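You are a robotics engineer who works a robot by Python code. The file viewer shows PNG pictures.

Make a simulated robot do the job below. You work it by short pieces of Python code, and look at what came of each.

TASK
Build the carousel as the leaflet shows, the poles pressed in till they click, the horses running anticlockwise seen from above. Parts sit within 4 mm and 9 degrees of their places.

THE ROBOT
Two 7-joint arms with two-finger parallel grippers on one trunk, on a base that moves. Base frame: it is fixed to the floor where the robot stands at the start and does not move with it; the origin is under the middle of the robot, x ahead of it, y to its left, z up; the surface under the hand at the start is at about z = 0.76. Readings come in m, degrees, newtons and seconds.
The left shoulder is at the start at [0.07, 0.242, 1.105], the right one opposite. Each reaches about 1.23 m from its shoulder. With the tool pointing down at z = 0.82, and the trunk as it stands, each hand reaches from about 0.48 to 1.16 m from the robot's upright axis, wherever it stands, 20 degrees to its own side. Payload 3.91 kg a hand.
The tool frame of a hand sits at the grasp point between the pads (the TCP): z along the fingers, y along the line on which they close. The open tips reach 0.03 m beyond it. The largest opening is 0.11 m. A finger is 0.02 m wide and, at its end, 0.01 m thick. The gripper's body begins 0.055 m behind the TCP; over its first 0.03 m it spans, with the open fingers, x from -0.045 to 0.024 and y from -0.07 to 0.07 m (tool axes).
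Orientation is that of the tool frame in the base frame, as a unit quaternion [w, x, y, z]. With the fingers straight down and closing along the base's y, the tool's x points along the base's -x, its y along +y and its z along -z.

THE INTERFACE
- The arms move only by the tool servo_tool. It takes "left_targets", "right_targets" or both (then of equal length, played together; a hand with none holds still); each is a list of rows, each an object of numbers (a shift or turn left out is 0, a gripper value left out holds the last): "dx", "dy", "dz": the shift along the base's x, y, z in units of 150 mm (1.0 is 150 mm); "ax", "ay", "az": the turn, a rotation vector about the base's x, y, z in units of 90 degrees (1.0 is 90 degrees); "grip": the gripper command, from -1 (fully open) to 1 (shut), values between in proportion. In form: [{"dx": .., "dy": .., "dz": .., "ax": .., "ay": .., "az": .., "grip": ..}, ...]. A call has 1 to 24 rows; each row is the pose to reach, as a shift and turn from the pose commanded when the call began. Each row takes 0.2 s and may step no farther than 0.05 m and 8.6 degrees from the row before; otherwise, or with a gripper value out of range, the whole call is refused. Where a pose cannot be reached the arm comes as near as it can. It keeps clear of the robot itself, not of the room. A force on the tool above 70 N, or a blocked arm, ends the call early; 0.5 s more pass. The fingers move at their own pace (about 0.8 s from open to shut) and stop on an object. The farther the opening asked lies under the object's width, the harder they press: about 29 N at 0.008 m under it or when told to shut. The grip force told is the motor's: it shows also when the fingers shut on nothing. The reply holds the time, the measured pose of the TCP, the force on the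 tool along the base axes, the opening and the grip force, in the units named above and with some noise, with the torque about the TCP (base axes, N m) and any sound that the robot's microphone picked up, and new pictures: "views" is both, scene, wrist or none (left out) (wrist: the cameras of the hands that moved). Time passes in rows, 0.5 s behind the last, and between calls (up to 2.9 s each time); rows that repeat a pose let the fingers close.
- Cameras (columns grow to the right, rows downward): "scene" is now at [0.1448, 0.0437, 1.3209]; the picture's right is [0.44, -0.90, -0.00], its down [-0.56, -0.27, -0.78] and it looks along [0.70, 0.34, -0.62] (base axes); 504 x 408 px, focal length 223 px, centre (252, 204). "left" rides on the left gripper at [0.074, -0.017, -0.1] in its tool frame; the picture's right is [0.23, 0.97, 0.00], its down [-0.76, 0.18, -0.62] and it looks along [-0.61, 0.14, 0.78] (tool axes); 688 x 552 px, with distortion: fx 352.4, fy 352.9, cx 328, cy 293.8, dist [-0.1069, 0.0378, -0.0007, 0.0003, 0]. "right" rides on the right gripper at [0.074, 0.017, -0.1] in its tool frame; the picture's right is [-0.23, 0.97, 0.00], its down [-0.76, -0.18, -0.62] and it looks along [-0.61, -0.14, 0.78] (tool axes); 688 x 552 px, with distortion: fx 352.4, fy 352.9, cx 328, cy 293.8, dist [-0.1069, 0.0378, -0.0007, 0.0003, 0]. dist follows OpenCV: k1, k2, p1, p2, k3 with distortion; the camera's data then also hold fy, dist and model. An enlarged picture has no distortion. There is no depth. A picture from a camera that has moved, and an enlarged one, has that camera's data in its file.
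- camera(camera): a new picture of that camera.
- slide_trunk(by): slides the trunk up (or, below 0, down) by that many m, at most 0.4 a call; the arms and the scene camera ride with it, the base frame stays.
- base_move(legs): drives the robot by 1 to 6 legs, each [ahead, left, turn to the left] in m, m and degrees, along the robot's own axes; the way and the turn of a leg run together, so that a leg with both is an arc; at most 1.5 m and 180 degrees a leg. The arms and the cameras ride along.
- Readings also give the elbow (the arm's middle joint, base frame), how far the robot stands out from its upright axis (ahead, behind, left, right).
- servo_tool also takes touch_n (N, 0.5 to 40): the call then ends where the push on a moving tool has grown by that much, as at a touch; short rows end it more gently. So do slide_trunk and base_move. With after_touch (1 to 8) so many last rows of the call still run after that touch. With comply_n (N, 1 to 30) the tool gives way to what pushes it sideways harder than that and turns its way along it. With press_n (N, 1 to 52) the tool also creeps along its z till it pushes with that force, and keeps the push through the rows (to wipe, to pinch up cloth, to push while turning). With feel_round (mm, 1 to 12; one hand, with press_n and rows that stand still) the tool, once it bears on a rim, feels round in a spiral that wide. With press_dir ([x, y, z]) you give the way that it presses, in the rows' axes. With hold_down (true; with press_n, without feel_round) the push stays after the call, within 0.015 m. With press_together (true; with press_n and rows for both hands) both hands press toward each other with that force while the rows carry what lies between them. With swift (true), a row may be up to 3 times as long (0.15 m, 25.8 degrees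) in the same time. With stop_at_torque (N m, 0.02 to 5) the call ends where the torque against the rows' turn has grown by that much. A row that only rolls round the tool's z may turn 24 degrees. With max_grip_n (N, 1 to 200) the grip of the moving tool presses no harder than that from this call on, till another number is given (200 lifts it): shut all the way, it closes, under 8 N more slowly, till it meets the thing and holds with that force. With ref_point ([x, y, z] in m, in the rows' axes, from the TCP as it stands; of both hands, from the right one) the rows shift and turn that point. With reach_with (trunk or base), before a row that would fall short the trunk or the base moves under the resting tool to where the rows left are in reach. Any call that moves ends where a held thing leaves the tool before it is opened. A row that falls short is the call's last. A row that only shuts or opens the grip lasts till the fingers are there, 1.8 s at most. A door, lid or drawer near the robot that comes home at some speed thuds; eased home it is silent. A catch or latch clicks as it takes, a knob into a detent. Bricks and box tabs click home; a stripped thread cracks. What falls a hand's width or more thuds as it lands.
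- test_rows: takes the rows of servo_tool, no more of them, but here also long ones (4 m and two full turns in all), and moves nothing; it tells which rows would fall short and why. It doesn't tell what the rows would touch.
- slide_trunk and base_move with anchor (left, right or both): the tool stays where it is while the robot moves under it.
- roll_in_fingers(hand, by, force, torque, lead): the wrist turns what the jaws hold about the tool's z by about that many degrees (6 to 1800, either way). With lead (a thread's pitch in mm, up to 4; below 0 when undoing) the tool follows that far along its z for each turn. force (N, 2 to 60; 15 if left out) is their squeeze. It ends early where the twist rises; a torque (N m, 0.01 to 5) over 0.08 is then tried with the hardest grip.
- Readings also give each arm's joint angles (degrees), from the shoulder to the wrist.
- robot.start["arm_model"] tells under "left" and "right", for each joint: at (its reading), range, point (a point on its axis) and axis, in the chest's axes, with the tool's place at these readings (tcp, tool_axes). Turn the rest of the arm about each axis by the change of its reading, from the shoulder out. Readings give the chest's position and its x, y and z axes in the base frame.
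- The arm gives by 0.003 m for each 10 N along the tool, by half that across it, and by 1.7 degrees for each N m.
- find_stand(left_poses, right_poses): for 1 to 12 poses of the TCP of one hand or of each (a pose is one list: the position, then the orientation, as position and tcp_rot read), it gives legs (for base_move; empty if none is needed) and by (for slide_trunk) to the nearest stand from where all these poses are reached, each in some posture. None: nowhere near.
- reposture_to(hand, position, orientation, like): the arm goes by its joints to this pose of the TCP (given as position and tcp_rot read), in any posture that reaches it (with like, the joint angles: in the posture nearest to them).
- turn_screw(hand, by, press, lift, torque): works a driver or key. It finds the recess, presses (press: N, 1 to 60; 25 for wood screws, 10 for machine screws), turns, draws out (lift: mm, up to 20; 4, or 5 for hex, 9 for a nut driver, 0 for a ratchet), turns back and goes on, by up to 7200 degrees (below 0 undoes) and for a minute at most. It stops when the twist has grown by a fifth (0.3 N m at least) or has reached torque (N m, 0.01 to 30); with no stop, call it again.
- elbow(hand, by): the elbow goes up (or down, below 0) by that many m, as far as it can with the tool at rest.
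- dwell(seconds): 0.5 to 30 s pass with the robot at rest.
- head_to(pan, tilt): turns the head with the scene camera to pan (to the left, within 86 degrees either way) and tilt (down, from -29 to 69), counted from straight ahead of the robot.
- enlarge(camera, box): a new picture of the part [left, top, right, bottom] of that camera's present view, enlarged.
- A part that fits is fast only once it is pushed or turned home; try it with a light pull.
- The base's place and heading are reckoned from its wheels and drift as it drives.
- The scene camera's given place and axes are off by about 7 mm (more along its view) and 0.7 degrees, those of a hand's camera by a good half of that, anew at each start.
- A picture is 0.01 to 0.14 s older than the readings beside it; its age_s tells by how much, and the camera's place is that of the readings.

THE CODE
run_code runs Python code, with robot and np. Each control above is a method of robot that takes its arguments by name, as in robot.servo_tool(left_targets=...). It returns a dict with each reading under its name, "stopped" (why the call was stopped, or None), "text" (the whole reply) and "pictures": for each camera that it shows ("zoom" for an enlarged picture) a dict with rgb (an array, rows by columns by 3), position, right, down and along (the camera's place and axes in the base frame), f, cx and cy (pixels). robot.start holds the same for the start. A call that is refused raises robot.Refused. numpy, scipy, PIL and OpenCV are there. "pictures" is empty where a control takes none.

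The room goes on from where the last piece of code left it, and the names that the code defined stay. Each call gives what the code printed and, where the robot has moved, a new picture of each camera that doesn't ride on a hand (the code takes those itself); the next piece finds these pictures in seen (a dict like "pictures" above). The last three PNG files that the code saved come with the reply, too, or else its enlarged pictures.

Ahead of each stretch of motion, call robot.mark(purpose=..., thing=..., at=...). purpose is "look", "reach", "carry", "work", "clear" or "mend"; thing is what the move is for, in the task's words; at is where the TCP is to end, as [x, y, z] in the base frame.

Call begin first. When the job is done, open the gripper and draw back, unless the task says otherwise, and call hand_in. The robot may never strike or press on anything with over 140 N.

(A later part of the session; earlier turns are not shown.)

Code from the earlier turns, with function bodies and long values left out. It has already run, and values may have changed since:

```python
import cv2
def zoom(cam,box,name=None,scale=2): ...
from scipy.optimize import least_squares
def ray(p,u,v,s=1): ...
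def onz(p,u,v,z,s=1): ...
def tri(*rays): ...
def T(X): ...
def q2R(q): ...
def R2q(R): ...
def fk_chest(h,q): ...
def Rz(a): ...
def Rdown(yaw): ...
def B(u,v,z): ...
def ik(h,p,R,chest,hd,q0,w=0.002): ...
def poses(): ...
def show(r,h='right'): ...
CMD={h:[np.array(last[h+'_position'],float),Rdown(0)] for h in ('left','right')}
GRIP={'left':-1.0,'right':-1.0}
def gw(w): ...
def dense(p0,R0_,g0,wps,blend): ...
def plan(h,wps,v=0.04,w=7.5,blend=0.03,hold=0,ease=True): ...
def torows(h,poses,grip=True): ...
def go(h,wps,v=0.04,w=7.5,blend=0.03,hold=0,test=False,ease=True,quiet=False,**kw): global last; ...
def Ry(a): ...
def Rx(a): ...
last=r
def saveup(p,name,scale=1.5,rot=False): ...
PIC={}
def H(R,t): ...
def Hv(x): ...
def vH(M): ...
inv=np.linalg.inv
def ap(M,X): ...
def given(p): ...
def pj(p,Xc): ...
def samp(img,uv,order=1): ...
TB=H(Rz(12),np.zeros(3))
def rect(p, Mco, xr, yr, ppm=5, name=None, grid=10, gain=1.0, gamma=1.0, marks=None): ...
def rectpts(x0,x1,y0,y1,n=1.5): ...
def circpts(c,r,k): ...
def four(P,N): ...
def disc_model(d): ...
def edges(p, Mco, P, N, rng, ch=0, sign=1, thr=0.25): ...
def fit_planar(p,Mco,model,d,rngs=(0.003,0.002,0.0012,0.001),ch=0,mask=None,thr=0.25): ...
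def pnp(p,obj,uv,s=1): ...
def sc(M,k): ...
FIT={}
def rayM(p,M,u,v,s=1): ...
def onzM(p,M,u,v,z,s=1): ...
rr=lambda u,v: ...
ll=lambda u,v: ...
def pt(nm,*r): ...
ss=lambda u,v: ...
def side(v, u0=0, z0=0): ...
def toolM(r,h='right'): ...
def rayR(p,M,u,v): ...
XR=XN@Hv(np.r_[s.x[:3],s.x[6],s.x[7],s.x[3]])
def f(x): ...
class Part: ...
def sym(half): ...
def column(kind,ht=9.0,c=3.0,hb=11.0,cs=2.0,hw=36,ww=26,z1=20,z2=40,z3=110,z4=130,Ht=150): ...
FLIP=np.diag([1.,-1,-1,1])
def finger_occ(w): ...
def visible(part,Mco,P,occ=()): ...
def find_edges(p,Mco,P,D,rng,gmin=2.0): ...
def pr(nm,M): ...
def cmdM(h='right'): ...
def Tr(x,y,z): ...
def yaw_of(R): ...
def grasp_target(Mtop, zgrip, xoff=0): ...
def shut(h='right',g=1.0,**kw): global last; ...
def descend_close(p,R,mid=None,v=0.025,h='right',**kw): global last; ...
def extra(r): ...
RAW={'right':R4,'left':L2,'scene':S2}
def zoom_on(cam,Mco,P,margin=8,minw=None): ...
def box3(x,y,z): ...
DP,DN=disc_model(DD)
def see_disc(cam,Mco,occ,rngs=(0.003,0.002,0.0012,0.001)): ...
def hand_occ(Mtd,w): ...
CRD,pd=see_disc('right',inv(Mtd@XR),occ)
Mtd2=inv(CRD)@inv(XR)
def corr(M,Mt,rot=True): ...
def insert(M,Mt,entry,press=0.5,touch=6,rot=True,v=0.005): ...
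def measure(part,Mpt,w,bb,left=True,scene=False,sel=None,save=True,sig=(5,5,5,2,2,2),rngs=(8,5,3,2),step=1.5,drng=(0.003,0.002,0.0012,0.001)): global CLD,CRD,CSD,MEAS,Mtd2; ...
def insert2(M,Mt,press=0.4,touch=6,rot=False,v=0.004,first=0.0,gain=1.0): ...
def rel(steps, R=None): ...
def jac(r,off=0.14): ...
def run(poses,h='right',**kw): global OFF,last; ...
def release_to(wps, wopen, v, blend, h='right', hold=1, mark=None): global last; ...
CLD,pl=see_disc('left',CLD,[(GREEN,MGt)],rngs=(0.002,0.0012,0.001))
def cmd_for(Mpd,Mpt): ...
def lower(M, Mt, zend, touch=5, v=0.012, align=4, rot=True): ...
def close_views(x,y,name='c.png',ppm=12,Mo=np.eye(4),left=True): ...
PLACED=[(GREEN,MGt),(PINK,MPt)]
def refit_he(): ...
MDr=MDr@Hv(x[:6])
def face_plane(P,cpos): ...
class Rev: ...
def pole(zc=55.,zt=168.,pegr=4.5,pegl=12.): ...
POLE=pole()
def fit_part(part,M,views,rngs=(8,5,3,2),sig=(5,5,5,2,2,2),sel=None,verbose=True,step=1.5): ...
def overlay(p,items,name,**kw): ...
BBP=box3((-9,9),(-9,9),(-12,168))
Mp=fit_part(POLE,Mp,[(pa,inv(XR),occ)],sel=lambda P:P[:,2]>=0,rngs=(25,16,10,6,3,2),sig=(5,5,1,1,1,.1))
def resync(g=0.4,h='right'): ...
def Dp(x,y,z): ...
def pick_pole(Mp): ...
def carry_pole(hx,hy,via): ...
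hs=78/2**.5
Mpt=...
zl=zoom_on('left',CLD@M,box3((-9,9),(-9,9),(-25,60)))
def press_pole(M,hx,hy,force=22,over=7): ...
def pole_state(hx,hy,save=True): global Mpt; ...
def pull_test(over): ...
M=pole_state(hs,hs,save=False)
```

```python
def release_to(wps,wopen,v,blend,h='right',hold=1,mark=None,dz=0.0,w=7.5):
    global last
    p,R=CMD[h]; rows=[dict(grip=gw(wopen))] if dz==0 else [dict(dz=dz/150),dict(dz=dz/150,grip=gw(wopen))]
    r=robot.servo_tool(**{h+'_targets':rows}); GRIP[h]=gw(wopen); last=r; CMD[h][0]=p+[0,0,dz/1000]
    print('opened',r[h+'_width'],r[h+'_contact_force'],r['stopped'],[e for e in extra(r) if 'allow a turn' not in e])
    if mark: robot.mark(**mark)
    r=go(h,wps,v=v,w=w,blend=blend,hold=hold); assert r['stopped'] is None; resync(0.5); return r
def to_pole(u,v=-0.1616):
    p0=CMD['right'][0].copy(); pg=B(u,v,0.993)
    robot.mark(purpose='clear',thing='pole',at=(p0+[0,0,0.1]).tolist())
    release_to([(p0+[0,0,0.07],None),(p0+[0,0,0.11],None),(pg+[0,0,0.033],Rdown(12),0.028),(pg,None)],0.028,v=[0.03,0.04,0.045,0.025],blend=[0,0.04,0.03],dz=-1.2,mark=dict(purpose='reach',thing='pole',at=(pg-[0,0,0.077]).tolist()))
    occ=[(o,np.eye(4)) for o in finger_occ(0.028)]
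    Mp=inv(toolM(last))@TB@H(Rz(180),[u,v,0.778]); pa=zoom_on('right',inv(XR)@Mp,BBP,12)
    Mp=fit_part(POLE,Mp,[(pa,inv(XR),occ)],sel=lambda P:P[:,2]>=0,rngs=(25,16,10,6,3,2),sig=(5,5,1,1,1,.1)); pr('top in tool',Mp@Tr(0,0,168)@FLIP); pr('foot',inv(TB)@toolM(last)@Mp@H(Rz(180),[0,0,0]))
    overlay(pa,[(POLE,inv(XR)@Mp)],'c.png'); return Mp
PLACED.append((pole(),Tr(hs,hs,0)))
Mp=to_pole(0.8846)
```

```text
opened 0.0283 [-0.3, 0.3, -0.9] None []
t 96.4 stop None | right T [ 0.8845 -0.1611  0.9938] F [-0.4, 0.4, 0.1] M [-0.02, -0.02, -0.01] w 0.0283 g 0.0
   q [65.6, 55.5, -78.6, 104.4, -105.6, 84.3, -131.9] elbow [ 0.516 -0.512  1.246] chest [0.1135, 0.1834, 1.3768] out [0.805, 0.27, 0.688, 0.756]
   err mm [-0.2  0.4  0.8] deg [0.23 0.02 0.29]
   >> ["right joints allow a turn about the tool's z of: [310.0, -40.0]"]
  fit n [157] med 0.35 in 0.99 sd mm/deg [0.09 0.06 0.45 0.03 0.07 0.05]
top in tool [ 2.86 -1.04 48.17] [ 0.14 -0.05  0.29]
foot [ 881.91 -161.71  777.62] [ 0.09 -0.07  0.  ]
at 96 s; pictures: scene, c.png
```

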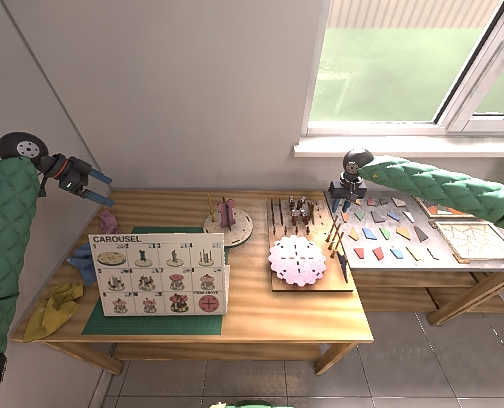

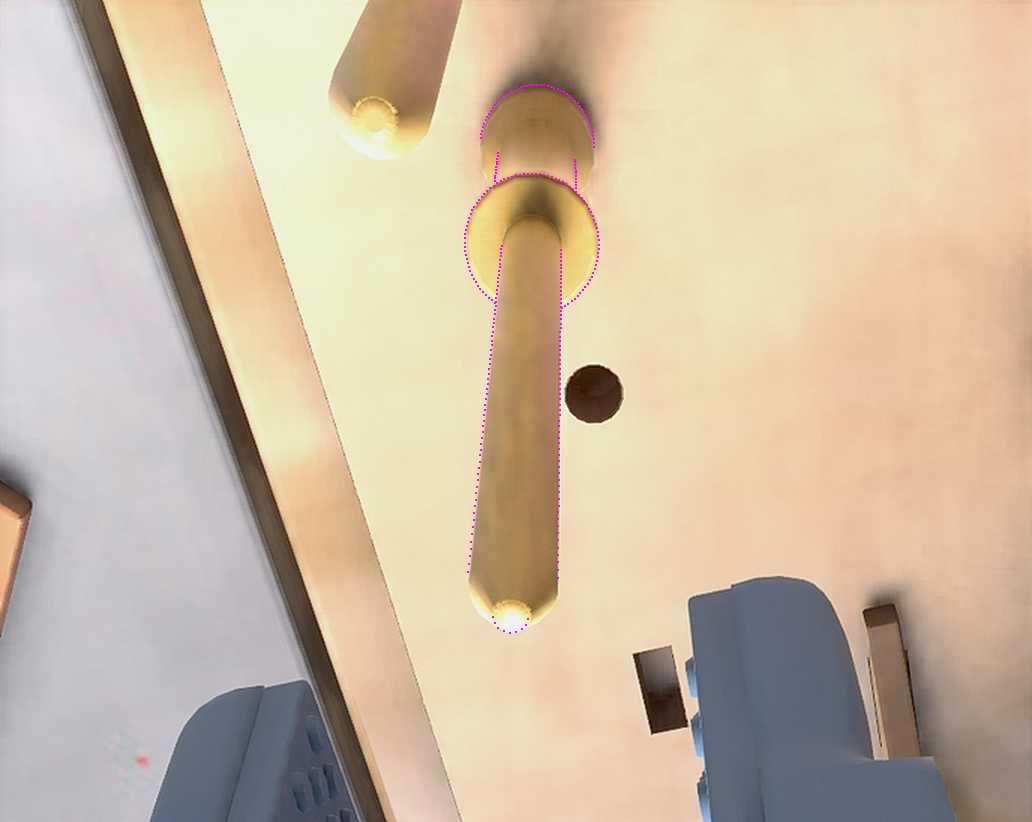

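```python
Mpt=pick_pole(Mp)
carry_pole(-hs,hs,[(0.88,0.15)])
M=pole_state(-hs,hs)
```

```text
t 98.3 stop None | right T [ 0.8812 -0.1638  0.9156] F [-1.1, -0.7, 0.1] M [-0.01, 0.01, 0.01] w 0.0071 g 29.3
   q [61.1, 53.9, -80.5, 101.0, -109.4, 79.0, -132.7] elbow [ 0.516 -0.499  1.211] chest [0.1133, 0.1834, 1.3768] out [0.805, 0.27, 0.688, 0.747]
   err mm [-0.2 -1.4  0.4] ["right joints allow a turn about the tool's z of: [330.0, -40.0]"]
t 103.5 stop None | right T [0.8913 0.3052 0.9414] F [0.1, -0.3, 0.1] M [0.0, 0.01, 0.03] w 0.0073 g 28.6
   q [66.9, 12.5, -85.3, 85.9, -112.8, 87.4, -107.2] elbow [ 0.7   -0.165  1.174] chest [0.1128, 0.1883, 1.3778] out [0.807, 0.27, 0.691, 0.397]
   err mm [ 0.2 -1.1 -1.5] deg [0.11 0.01 0.29]
   >> ["right joints allow a turn about the tool's z of: [310.0, -60.0]"]
  disc right n 137 med 0.17
  tool vision-reading (disc axes) [-1.14  0.76  0.57] [-0.04 -0.    0.07]
  disc left n 169 med 0.12
  fit n [135, 125] med 0.41 in 0.88 sd mm/deg [0.1  0.08 0.13 0.05 0.09 0.05]
foot [-0.45 -0.33 24.73] tilt [-0.25 -0.06]
in tool [ -1.09   0.2  137.34] [-0.08 -0.19  0.  ]
at 104 s; pictures: scene, a.png, b.png
```

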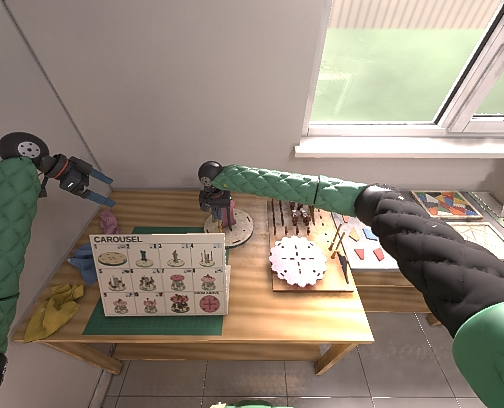

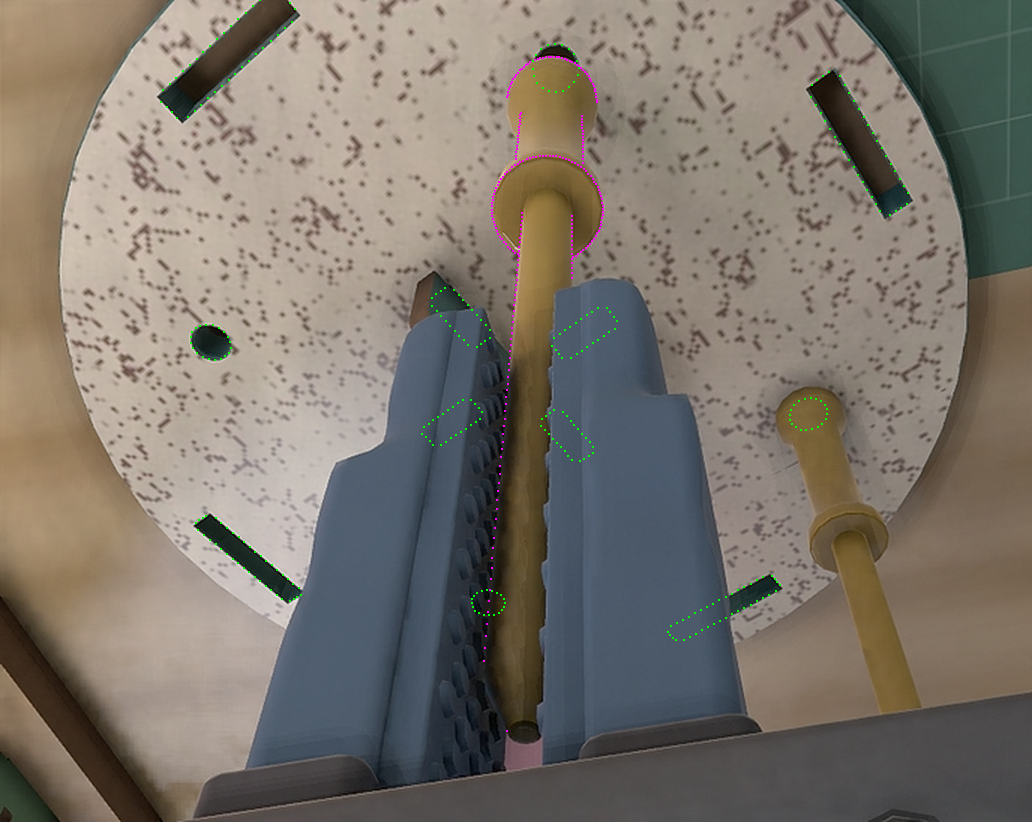

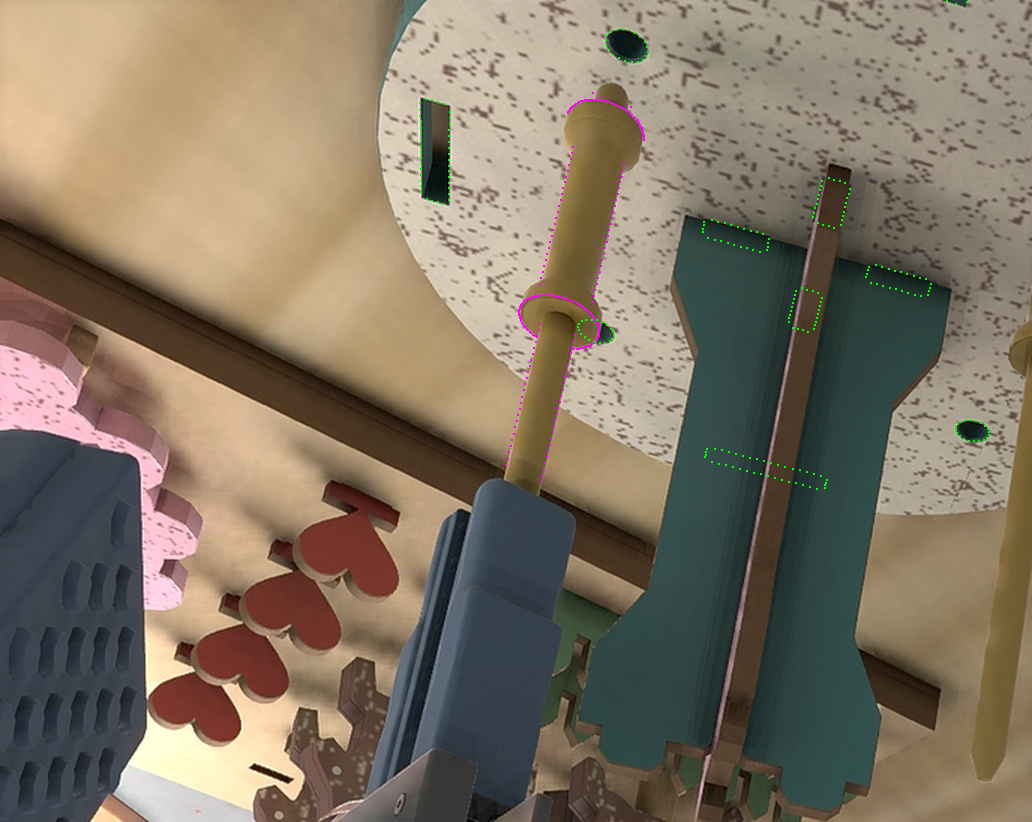

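```python
def seat_pole(M,hx,hy):
    r=press_pole(M,hx,hy); snap='snap' in r['text'] or 'click' in r['text']
    M=pole_state(hx,hy)
    if snap and r['stopped'] is None and M[2,3]<0.001:
        pull_test(7); M=pole_state(hx,hy); pr('left cam vs first',inv(FIT['l1_disc'][0])@CLD)
    return snap,M
snap,M=seat_pole(M,-hs,hs); print(snap)
```

```text
t 106.3 stop None | right T [0.8909 0.3063 0.9172] F [-0.4, -2.5, 15.5] M [-0.17, 0.04, 0.0] w 0.0073 g 28.8
   q [65.6, 11.8, -85.7, 84.0, -114.0, 86.3, -108.2] elbow [ 0.699 -0.161  1.158] chest [0.1115, 0.1873, 1.3773] out [0.808, 0.27, 0.69, 0.391]
   err mm [-0.7 -0.3  6.6] ['heard: snap']
  disc right n 135 med 0.18
  tool vision-reading (disc axes) [-0.09  0.44  0.18] [-0.15  0.01 -0.02]
  disc left n 154 med 0.11
  fit n [135, 123] med 0.35 in 0.88 sd mm/deg [0.08 0.07 0.12 0.04 0.08 0.05]
foot [ 0.11 -0.11  0.25] tilt [-0.04  0.17]
in tool [ -1.06  -0.03 137.22] [ 0.02 -0.18  0.  ]
t 107.7 stop None | right T [0.8912 0.3061 0.9174] F [-0.2, 0.7, -3.0] M [-0.01, 0.01, 0.03] w 0.0073 g 28.6
   q [65.6, 12.0, -85.7, 84.5, -113.9, 86.3, -107.9] elbow [ 0.695 -0.163  1.158] chest [0.1132, 0.1879, 1.3765] out [0.809, 0.27, 0.691, 0.393]
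   err mm [-0.4 -0.4 -1.4] []
['left_mean force: [-0.37, 0.09, 0.36]', 'right_mean force: [-0.2, 0.03, -2.97]']
  disc right n 135 med 0.17
  tool vision-reading (disc axes) [-0.49  0.4  -0.02] [-0.28  0.06  0.16]
  disc left n 154 med 0.12
  fit n [133, 124] med 0.32 in 0.87 sd mm/deg [0.08 0.07 0.12 0.04 0.08 0.05]
foot [ 0.13 -0.18  0.18] tilt [-0.18  0.1 ]
in tool [ -1.09   0.08 137.28] [-0.03 -0.25  0.  ]
left cam vs first [-0.17 -0.08  0.22] [ 0.11  0.   -0.1 ]
True
at 108 s; pictures: scene, a.png, b.png
```

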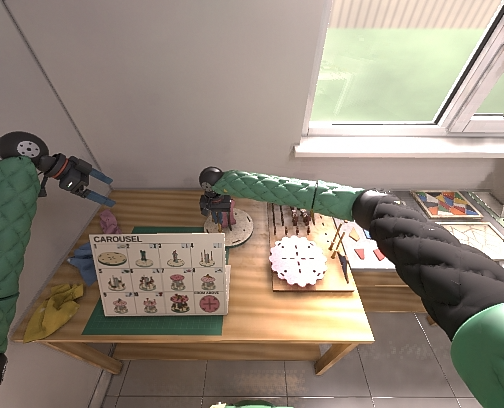

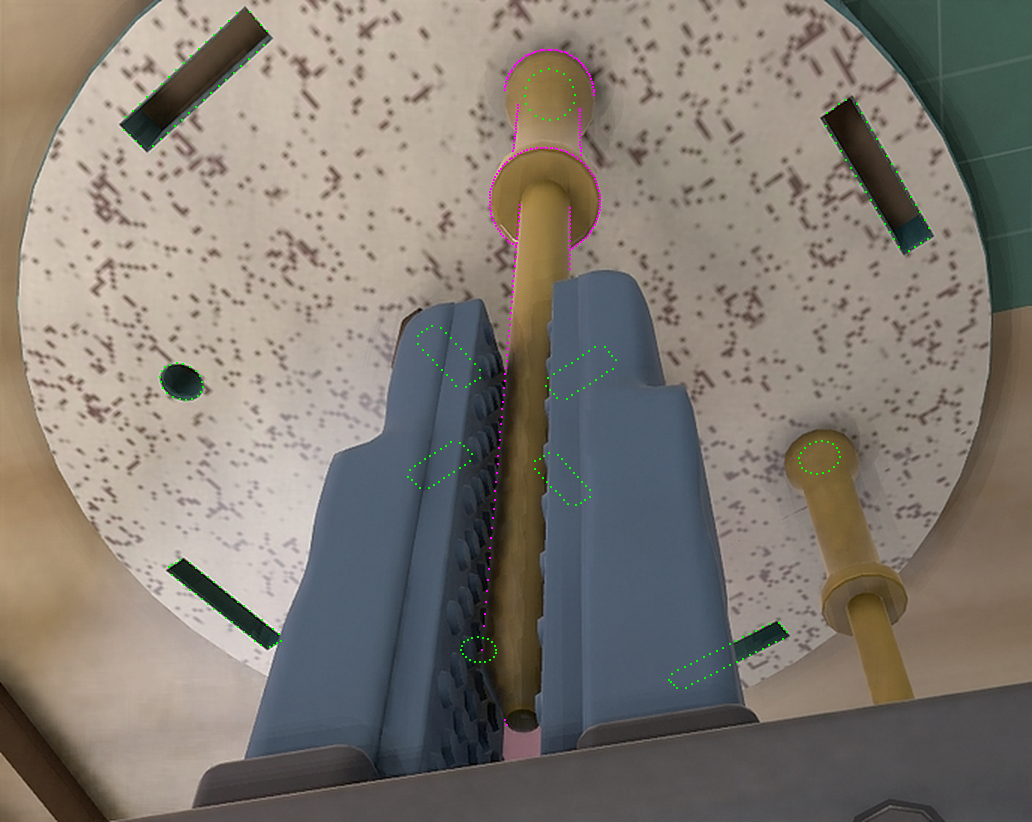

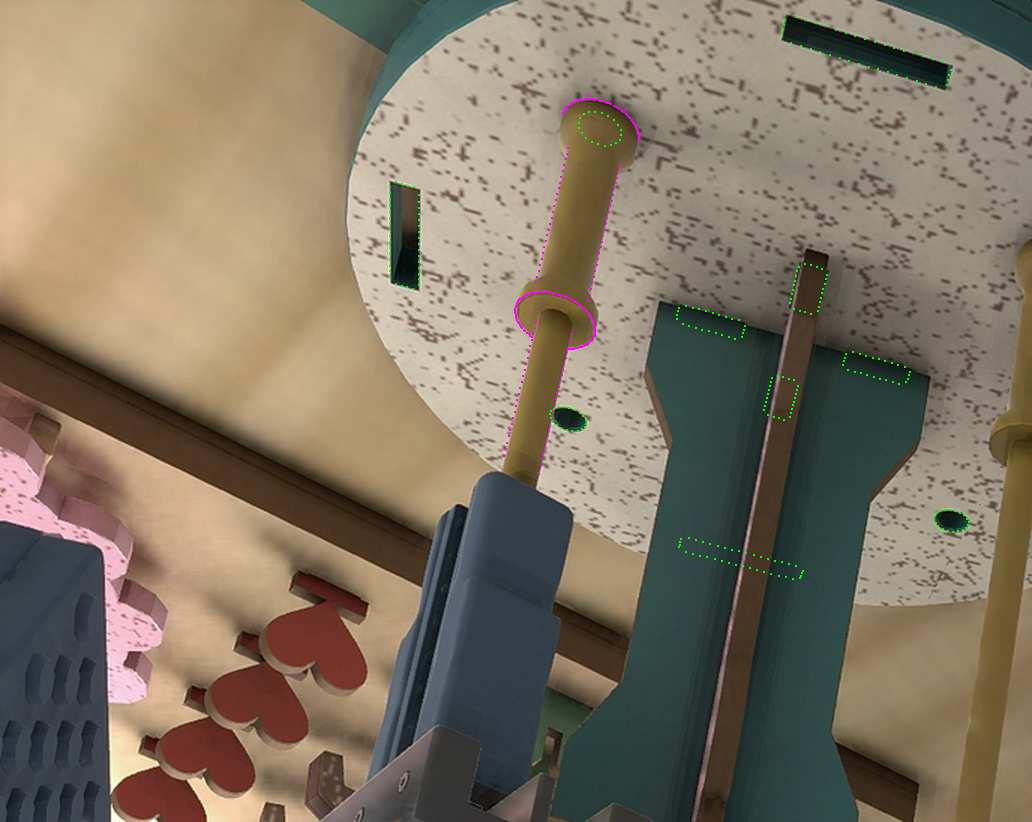

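```python
PPM=4
def ortho(p,Mco,R=120,ppm=PPM):
    xs=(np.arange(2*R*ppm)+.5)/ppm-R; X,Y=np.meshgrid(xs,xs); Xc=ap(Mco,np.stack([X,Y,0*X],-1)/1000); uv=pj(p,Xc)
    g=np.log(p['rgb'][...,1].astype(np.float32)+8); h,w=g.shape
    im=cv2.remap(g,(uv[...,0]-.5).astype(np.float32),(uv[...,1]-.5).astype(np.float32),cv2.INTER_CUBIC,borderMode=cv2.BORDER_REPLICATE)
    ok=(uv[...,0]>2)&(uv[...,0]<w-2)&(uv[...,1]>2)&(uv[...,1]<h-2)&(Xc[...,2]>0.02)
    return cv2.GaussianBlur(im,(0,0),0.3*ppm)-cv2.GaussianBlur(im,(0,0),1.6*ppm),ok,X,Y
def make_template(views,free):
    acc=0;wt=0
    for p,Mco in views:
        im,ok,X,Y=ortho(p,Mco); acc=acc+im*ok; wt=wt+ok
    Tm=(acc/np.maximum(wt,1)).astype(np.float32); good=(wt>0)&free(X,Y); good=cv2.erode(good.astype(np.uint8),np.ones((10*PPM,10*PPM),np.uint8))>0
    C=[(i,j) for i in range(40,920,26) for j in range(40,920,26) if good[i,j]]
    return Tm,np.array(C)
def disc_free(X,Y):
    a,b=np.maximum(abs(X),abs(Y)),np.minimum(abs(X),abs(Y))
    return (np.hypot(X,Y)<114)&(np.hypot(a-hs,b-hs)>7)&~((a>11)&(a<33)&(b<6))&~((a>94)&(a<106)&(b<21))
TD=make_template([(PIC['ZL2'],FIT['ZL2'][0]),(PIC['r0_disc'],FIT['r0_disc'][0])],disc_free); print(len(TD[1]))
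def fit_tex(p,Mco,TT,occ=(),srch=(4,1.5),prior=(3,0.5),hw=5,thr=0.7):
    Tm,C=TT; P=np.c_[(C[:,1])/PPM-120,(C[:,0])/PPM-120,0*C[:,0]]/1000; M0=Mco.copy(); vis=np.ones(len(P),bool)
    for dx,dy in [(0,0),(1,1),(1,-1),(-1,1),(-1,-1)]: vis&=visible(None,Mco,P+np.array([dx,dy,0])*0.005,[(o,Mco@Mo) for o,Mo in occ])
    for sr in srch:
        im,ok,_,_=ortho(p,Mco); k=hw*PPM; s=int(sr*PPM); A=[];Bq=[]
        for (i,j),P_,v in zip(C,P,vis):
            if not v or i-k-s<0 or j-k-s<0 or i+k+s>960 or j+k+s>960 or not ok[i-k-s:i+k+s,j-k-s:j+k+s].all(): continue
            m=cv2.matchTemplate(im[i-k-s:i+k+s,j-k-s:j+k+s],Tm[i-k:i+k,j-k:j+k],cv2.TM_CCOEFF_NORMED); a,b=np.unravel_index(m.argmax(),m.shape)
            if m[a,b]<thr or a in (0,2*s) or b in (0,2*s): continue
            da=0.5*(m[a-1,b]-m[a+1,b])/(m[a-1,b]-2*m[a,b]+m[a+1,b]); db=0.5*(m[a,b-1]-m[a,b+1])/(m[a,b-1]-2*m[a,b]+m[a,b+1])
            A.append(P_); Bq.append(P_+np.array([b-s+db,a-s+da,0])/PPM/1000)
        if len(A)<5: return Mco,0,9
        A=np.array(A); uv=pj(p,ap(Mco,np.array(Bq))); sg=np.r_[[prior[0]/1000]*3,[np.radians(prior[1])]*3]
        def f(x):
            r=(pj(p,ap(Mco@Hv(x),A))-uv).ravel(); return np.r_[np.sign(r)*0.4*np.sqrt(np.log1p((r/0.4)**2)),0.4*vH(M0@inv(Mco@Hv(x)))/sg]
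        so=least_squares(f,np.zeros(6),x_scale=[1e-3]*3+[1e-2]*3); Mco=Mco@Hv(so.x)
    return Mco,len(A),np.median(abs(so.fun[:-6]))
_see_edge=see_disc
def see_disc(cam,Mco,occ,rngs=None):
    uv=pj(RAW[cam],ap(Mco,DP)); p=zoom_on(cam,Mco,DP*1.12,3)
    M,n,e=fit_tex(p,Mco,TD,occ,thr=0.7 if cam!='scene' else 0.55); print('  disc',cam,'patches',n,'med',round(e,2)); return M,p
occ=PLACED+[(POLE,M)]+hand_occ(Mtd2,0.008)
for cam,C in (('right',CRD),('left',CLD)):
    C2,_=see_disc(cam,C@Tr(1,-1,0.5),occ); pr('texture vs edges',inv(C)@C2)
PLACED.append((pole(),Tr(-hs,hs,0)))
Mp=to_pole(0.842)
```

```text
656
  disc right patches 282 med 0.01
texture vs edges [ 0.03 -0.05 -0.08] [-0.01 -0.04  0.01]
  disc left patches 372 med 0.01
texture vs edges [ 0.02 -0.12 -0.1 ] [-0.01  0.    0.01]
opened 0.028 [0.1, 0.0, 1.3] None []
t 112.9 stop None | right T [ 0.841  -0.1623  0.9923] F [0.3, -0.5, -0.7] M [-0.01, -0.02, 0.01] w 0.028 g 0.0
   q [64.1, 58.4, -78.7, 110.2, -106.6, 84.0, -128.8] elbow [ 0.496 -0.526  1.25 ] chest [0.1136, 0.1838, 1.3781] out [0.762, 0.27, 0.687, 0.773]
   err mm [-0.8 -0.9 -0.7] deg [0.23 0.02 0.29]
   >> ["right joints allow a turn about the tool's z of: [320.0, -40.0]"]
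  fit n [155] med 0.39 in 0.81 sd mm/deg [0.12 0.06 0.46 0.04 0.1  0.05]
top in tool [ 0.65 -1.37 46.69] [ 0.36 -0.72  0.29]
foot [ 842.58 -163.87  777.62] [-0.13 -0.74 -0.  ]
at 113 s; pictures: scene, c.png
```

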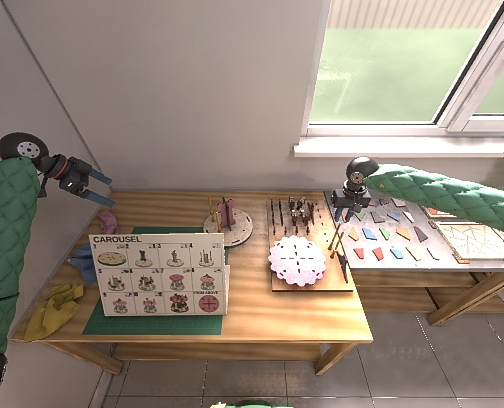

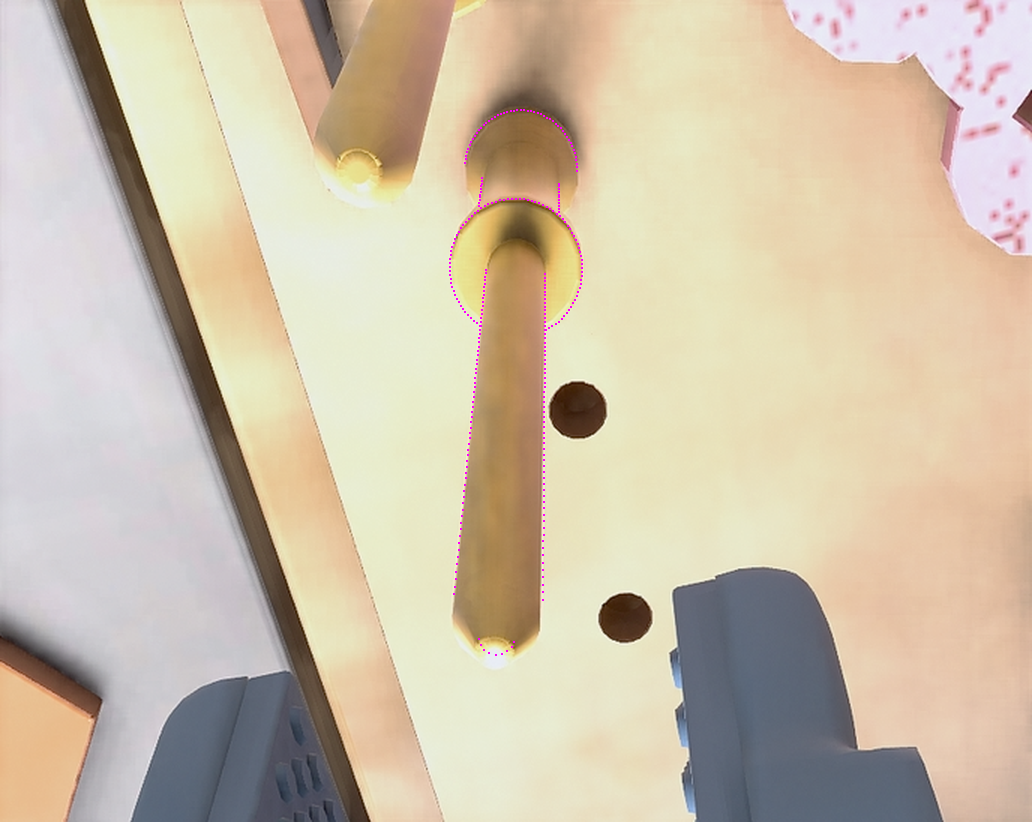

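```python
def refit_pole(u,v):
    occ=[(o,np.eye(4)) for o in finger_occ(0.028)]
    Mp=inv(toolM(last))@TB@H(Rz(180),[u,v,0.778]); pa=zoom_on('right',inv(XR)@Mp,BBP,12)
    Mp=fit_part(POLE,Mp,[(pa,inv(XR),occ)],sel=lambda P:(P[:,2]>=0)&(P[:,2]<165),rngs=(16,10,6,3,2),sig=(5,5,0.7,.3,.1,.1)); pr('top in tool',Mp@Tr(0,0,168)@FLIP); return Mp
Mp=refit_pole(0.842,-0.163)
Mpt=pick_pole(Mp)
carry_pole(hs,-hs,[])
M=pole_state(hs,-hs)
```

```text
fit n [155] med 0.47 in 0.94 sd mm/deg [0.1  0.07 0.34 0.04 0.05 0.05]
top in tool [-0.75 -1.93 46.53] [0.09 0.01 0.29]
t 114.8 stop None | right T [ 0.842  -0.1631  0.9158] F [-0.4, -1.4, -0.2] M [-0.02, 0.03, 0.03] w 0.0071 g 29.5
   q [59.6, 56.6, -80.6, 106.1, -110.6, 78.8, -130.0] elbow [ 0.493 -0.516  1.218] chest [0.1137, 0.1839, 1.3781] out [0.766, 0.27, 0.687, 0.762]
   err mm [-0.4  0.7 -0.3] ["right joints allow a turn about the tool's z of: [330.0, -40.0]"]
t 119.8 stop None | right T [1.0362 0.252  0.9429] F [0.3, 0.1, 0.2] M [0.0, 0.0, -0.01] w 0.0071 g 29.4
   q [70.0, 9.8, -83.0, 65.4, -109.6, 84.3, -124.8] elbow [ 0.716 -0.141  1.199] chest [0.1137, 0.1884, 1.378] out [0.959, 0.27, 0.691, 0.382]
   err mm [-1.3 -0.1 -0. ] deg [0.1  0.13 0.29]
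   >> ["right joints allow a turn about the tool's z of: [320.0, -40.0]"]
  disc right patches 222 med 0.02
  tool vision-reading (disc axes) [ 0.69  0.12 -0.88] [-0.06  0.01  0.1 ]
  disc left patches 362 med 0.01
  fit n [136, 129] med 0.38 in 0.87 sd mm/deg [0.08 0.07 0.09 0.04 0.06 0.05]
foot [-1.1   1.46 24.64] tilt [-0.16 -0.07]
in tool [  0.62   0.14 137.44] [-0.07 -0.22 -0.  ]
at 120 s; pictures: scene, a.png, b.png
```

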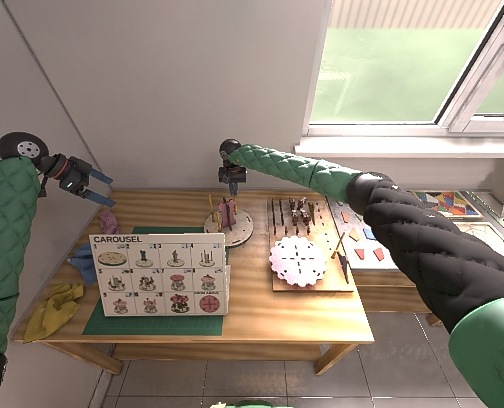

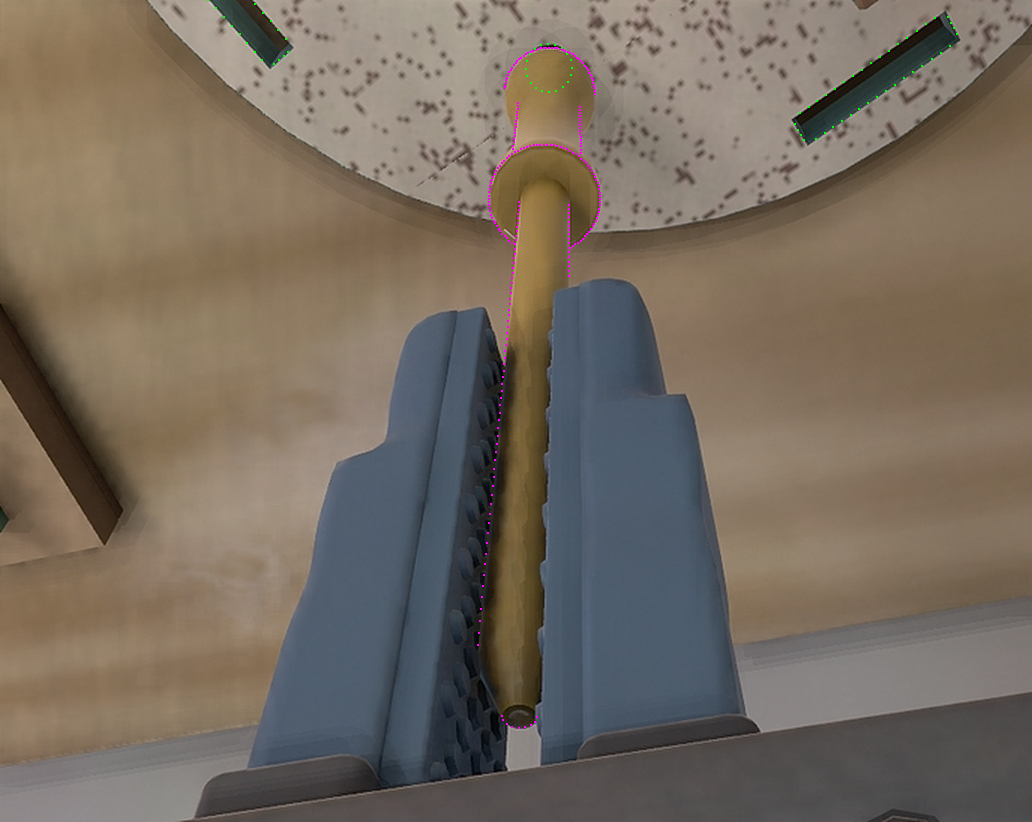

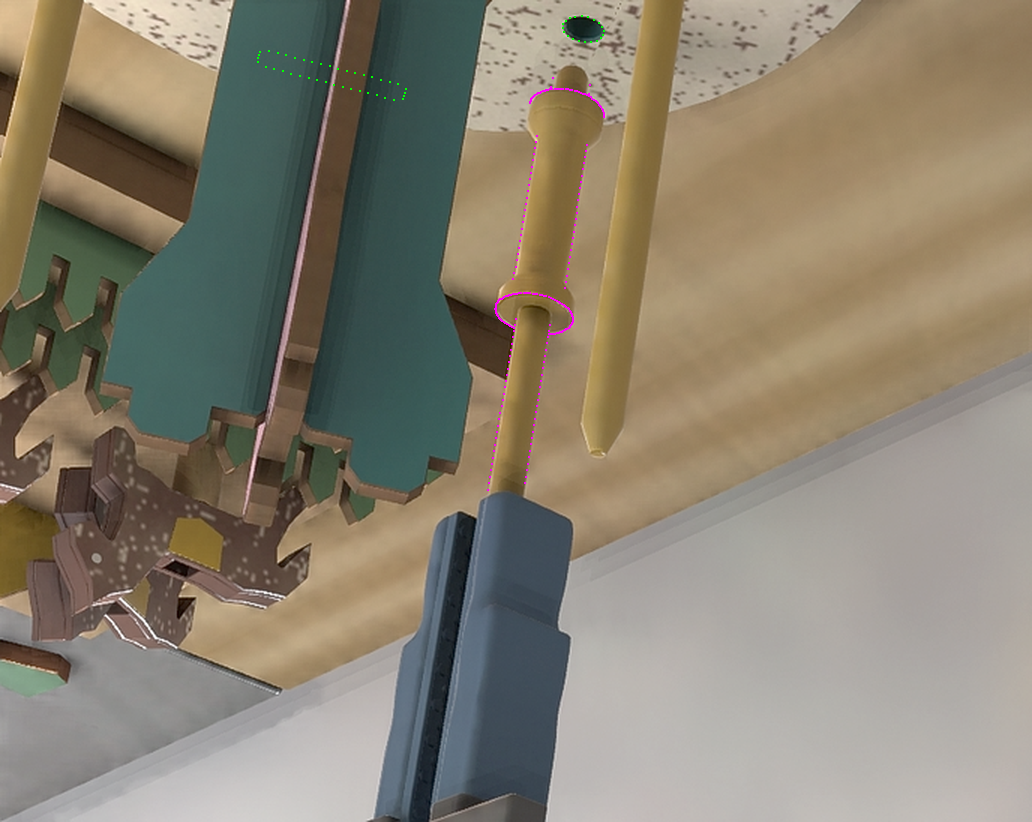

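```python
snap,M=seat_pole(M,hs,-hs); print(snap)
```

```text
t 122.8 stop None | right T [1.0389 0.2523 0.9169] F [-3.4, 0.3, 11.8] M [-0.05, 0.23, -0.02] w 0.0071 g 28.8
   q [68.9, 9.0, -83.8, 63.0, -110.1, 82.6, -126.0] elbow [ 0.712 -0.131  1.187] chest [0.1118, 0.1884, 1.3786] out [0.962, 0.27, 0.69, 0.374]
   err mm [-0.   1.4  5.6] ['heard: snap']
  disc right patches 193 med 0.01
  tool vision-reading (disc axes) [-0.39 -0.57  0.61] [-0.11  0.16  0.17]
  disc left patches 364 med 0.01
  fit n [138, 129] med 0.28 in 0.87 sd mm/deg [0.07 0.06 0.1  0.04 0.06 0.05]
foot [ 0.08 -0.17  0.13] tilt [-0.04 -0.02]
in tool [  0.81   0.14 137.44] [-0.08 -0.14 -0.  ]
t 124.0 stop None | right T [1.0369 0.2509 0.9183] F [-0.4, -0.4, -3.9] M [-0.03, -0.07, 0.0] w 0.0071 g 29.1
   q [68.5, 9.3, -82.8, 64.1, -111.3, 83.2, -125.5] elbow [ 0.712 -0.139  1.186] chest [0.1138, 0.1891, 1.3776] out [0.959, 0.27, 0.691, 0.378]
   err mm [-1.6 -0.4 -1.2] []
['left_mean force: [-0.28, 0.12, 0.21]', 'right_mean force: [0.19, -0.02, -3.84]']
  disc right patches 181 med 0.01
  tool vision-reading (disc axes) [ 1.9  -0.05 -0.77] [0.02 0.36 0.34]
  disc left patches 364 med 0.01
  fit n [136, 129] med 0.34 in 0.85 sd mm/deg [0.07 0.06 0.1  0.04 0.06 0.05]
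foot [ 0.09 -0.18  0.14] tilt [-0.1   0.02]
in tool [  1.01   0.14 137.45] [-0.07 -0.09 -0.  ]
left cam vs first [-0.53 -0.49  0.57] [-0.21 -0.24 -0.31]
True
at 124 s; pictures: scene, a.png, b.png
```

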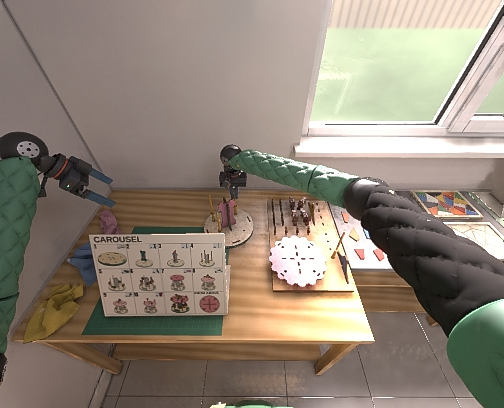

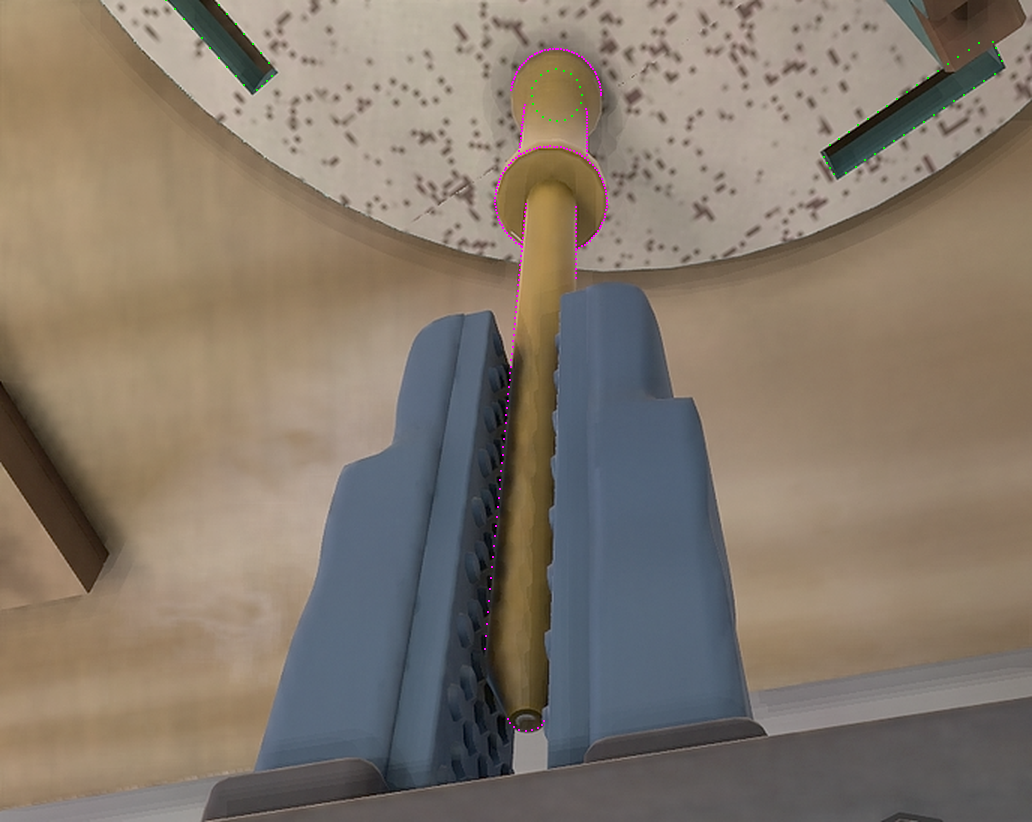

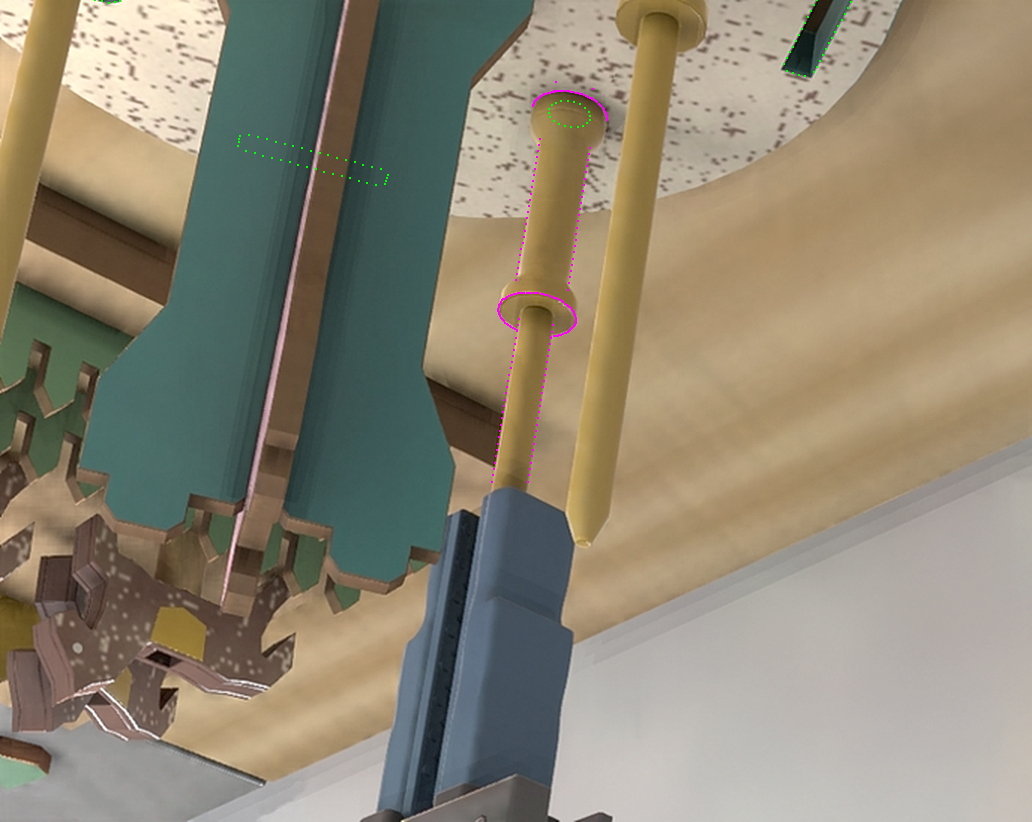

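```python
PLACED.append((pole(),Tr(hs,-hs,0)))
Mp=to_pole(0.8025,-0.163)
Mp=refit_pole(0.8025,-0.163)
```

```text
opened 0.028 [0.0, 0.1, 0.6] None []
t 129.1 stop None | right T [ 0.8042 -0.1632  0.9938] F [0.1, 0.2, 0.4] M [0.02, -0.01, 0.01] w 0.028 g 0.0
   q [63.4, 61.2, -79.2, 115.3, -107.4, 83.6, -126.3] elbow [ 0.474 -0.539  1.256] chest [0.1116, 0.1828, 1.377] out [0.745, 0.27, 0.687, 0.786]
   err mm [1.6 0.2 0.8] deg [ 0.02 -0.23  0.29]
   >> ["right joints allow a turn about the tool's z of: [300.0, -40.0]"]
  fit n [159] med 0.36 in 0.94 sd mm/deg [0.1  0.06 0.45 0.04 0.07 0.05]
top in tool [ 1.95 -0.22 48.18] [-0.18  0.18  0.29]
foot [ 802.54 -162.94  777.62] [ 0.16 -0.05  0.  ]
  fit n [154] med 0.36 in 0.95 sd mm/deg [0.09 0.06 0.34 0.04 0.05 0.05]
top in tool [ 1.91 -0.17 48.02] [-0.16  0.21  0.29]
at 129 s; pictures: scene, c.png
```

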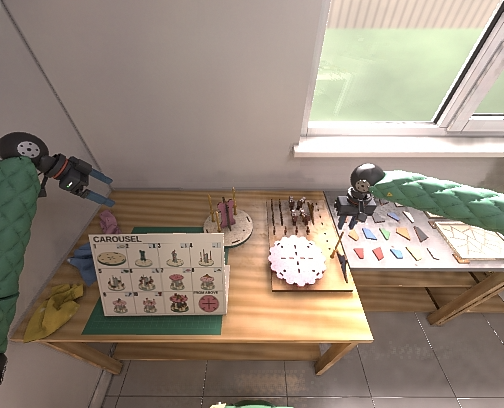

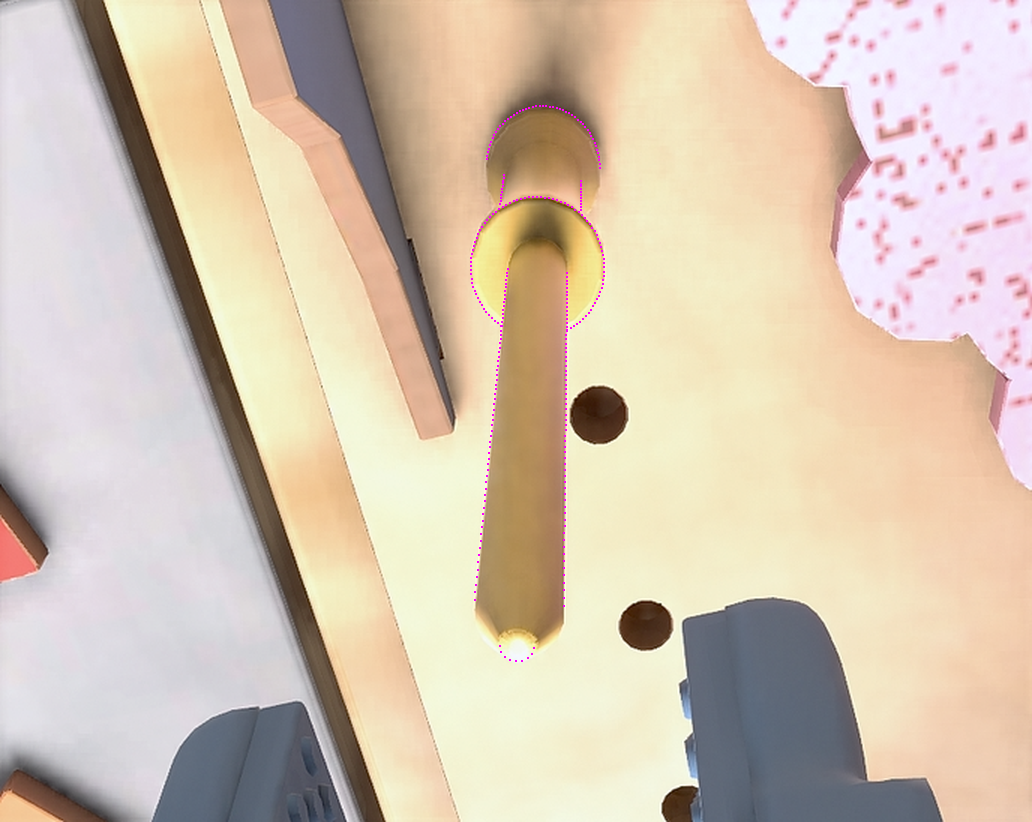

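```python
PIC['blue_r']=zoom('right',[150,0,330,144]); WT_blue=toolM(last)
Mpt=pick_pole(Mp)
carry_pole(-hs,-hs,[])
M=pole_state(-hs,-hs)
```

```text
t 131.0 stop None | right T [ 0.8009 -0.1629  0.9141] F [0.6, -0.6, 0.7] M [-0.05, 0.01, 0.02] w 0.0072 g 29.3
   q [58.5, 59.3, -81.4, 111.5, -112.3, 78.4, -126.9] elbow [ 0.473 -0.534  1.22 ] chest [0.1116, 0.1829, 1.377] out [0.745, 0.27, 0.687, 0.776]
   err mm [-0.4  0.2 -1.3] ["right joints allow a turn about the tool's z of: [330.0, -40.0]"]
t 135.7 stop None | right T [0.9361 0.2045 0.9447] F [-0.1, -0.8, -0.5] M [0.04, 0.04, -0.01] w 0.0072 g 29.3
   q [66.9, 20.1, -83.1, 86.4, -112.1, 87.0, -114.6] elbow [ 0.688 -0.237  1.178] chest [0.1132, 0.1872, 1.3774] out [0.855, 0.27, 0.69, 0.474]
   err mm [-0.8 -1.6  1.8] deg [ 0.01 -0.11  0.4 ]
   >> ["right joints allow a turn about the tool's z of: [320.0, -60.0]"]
  disc right patches 311 med 0.01
  tool vision-reading (disc axes) [ 1.59  0.57 -0.49] [-0.23  0.09  0.24]
  disc left patches 359 med 0.01
  fit n [130, 86] med 0.35 in 0.92 sd mm/deg [0.09 0.08 0.1  0.05 0.1  0.05]
foot [ 0.1  -0.81 27.81] tilt [0.1  0.12]
in tool [ -0.05   0.18 136.48] [-0.1   0.15 -0.  ]
at 136 s; pictures: scene, a.png, b.png
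```

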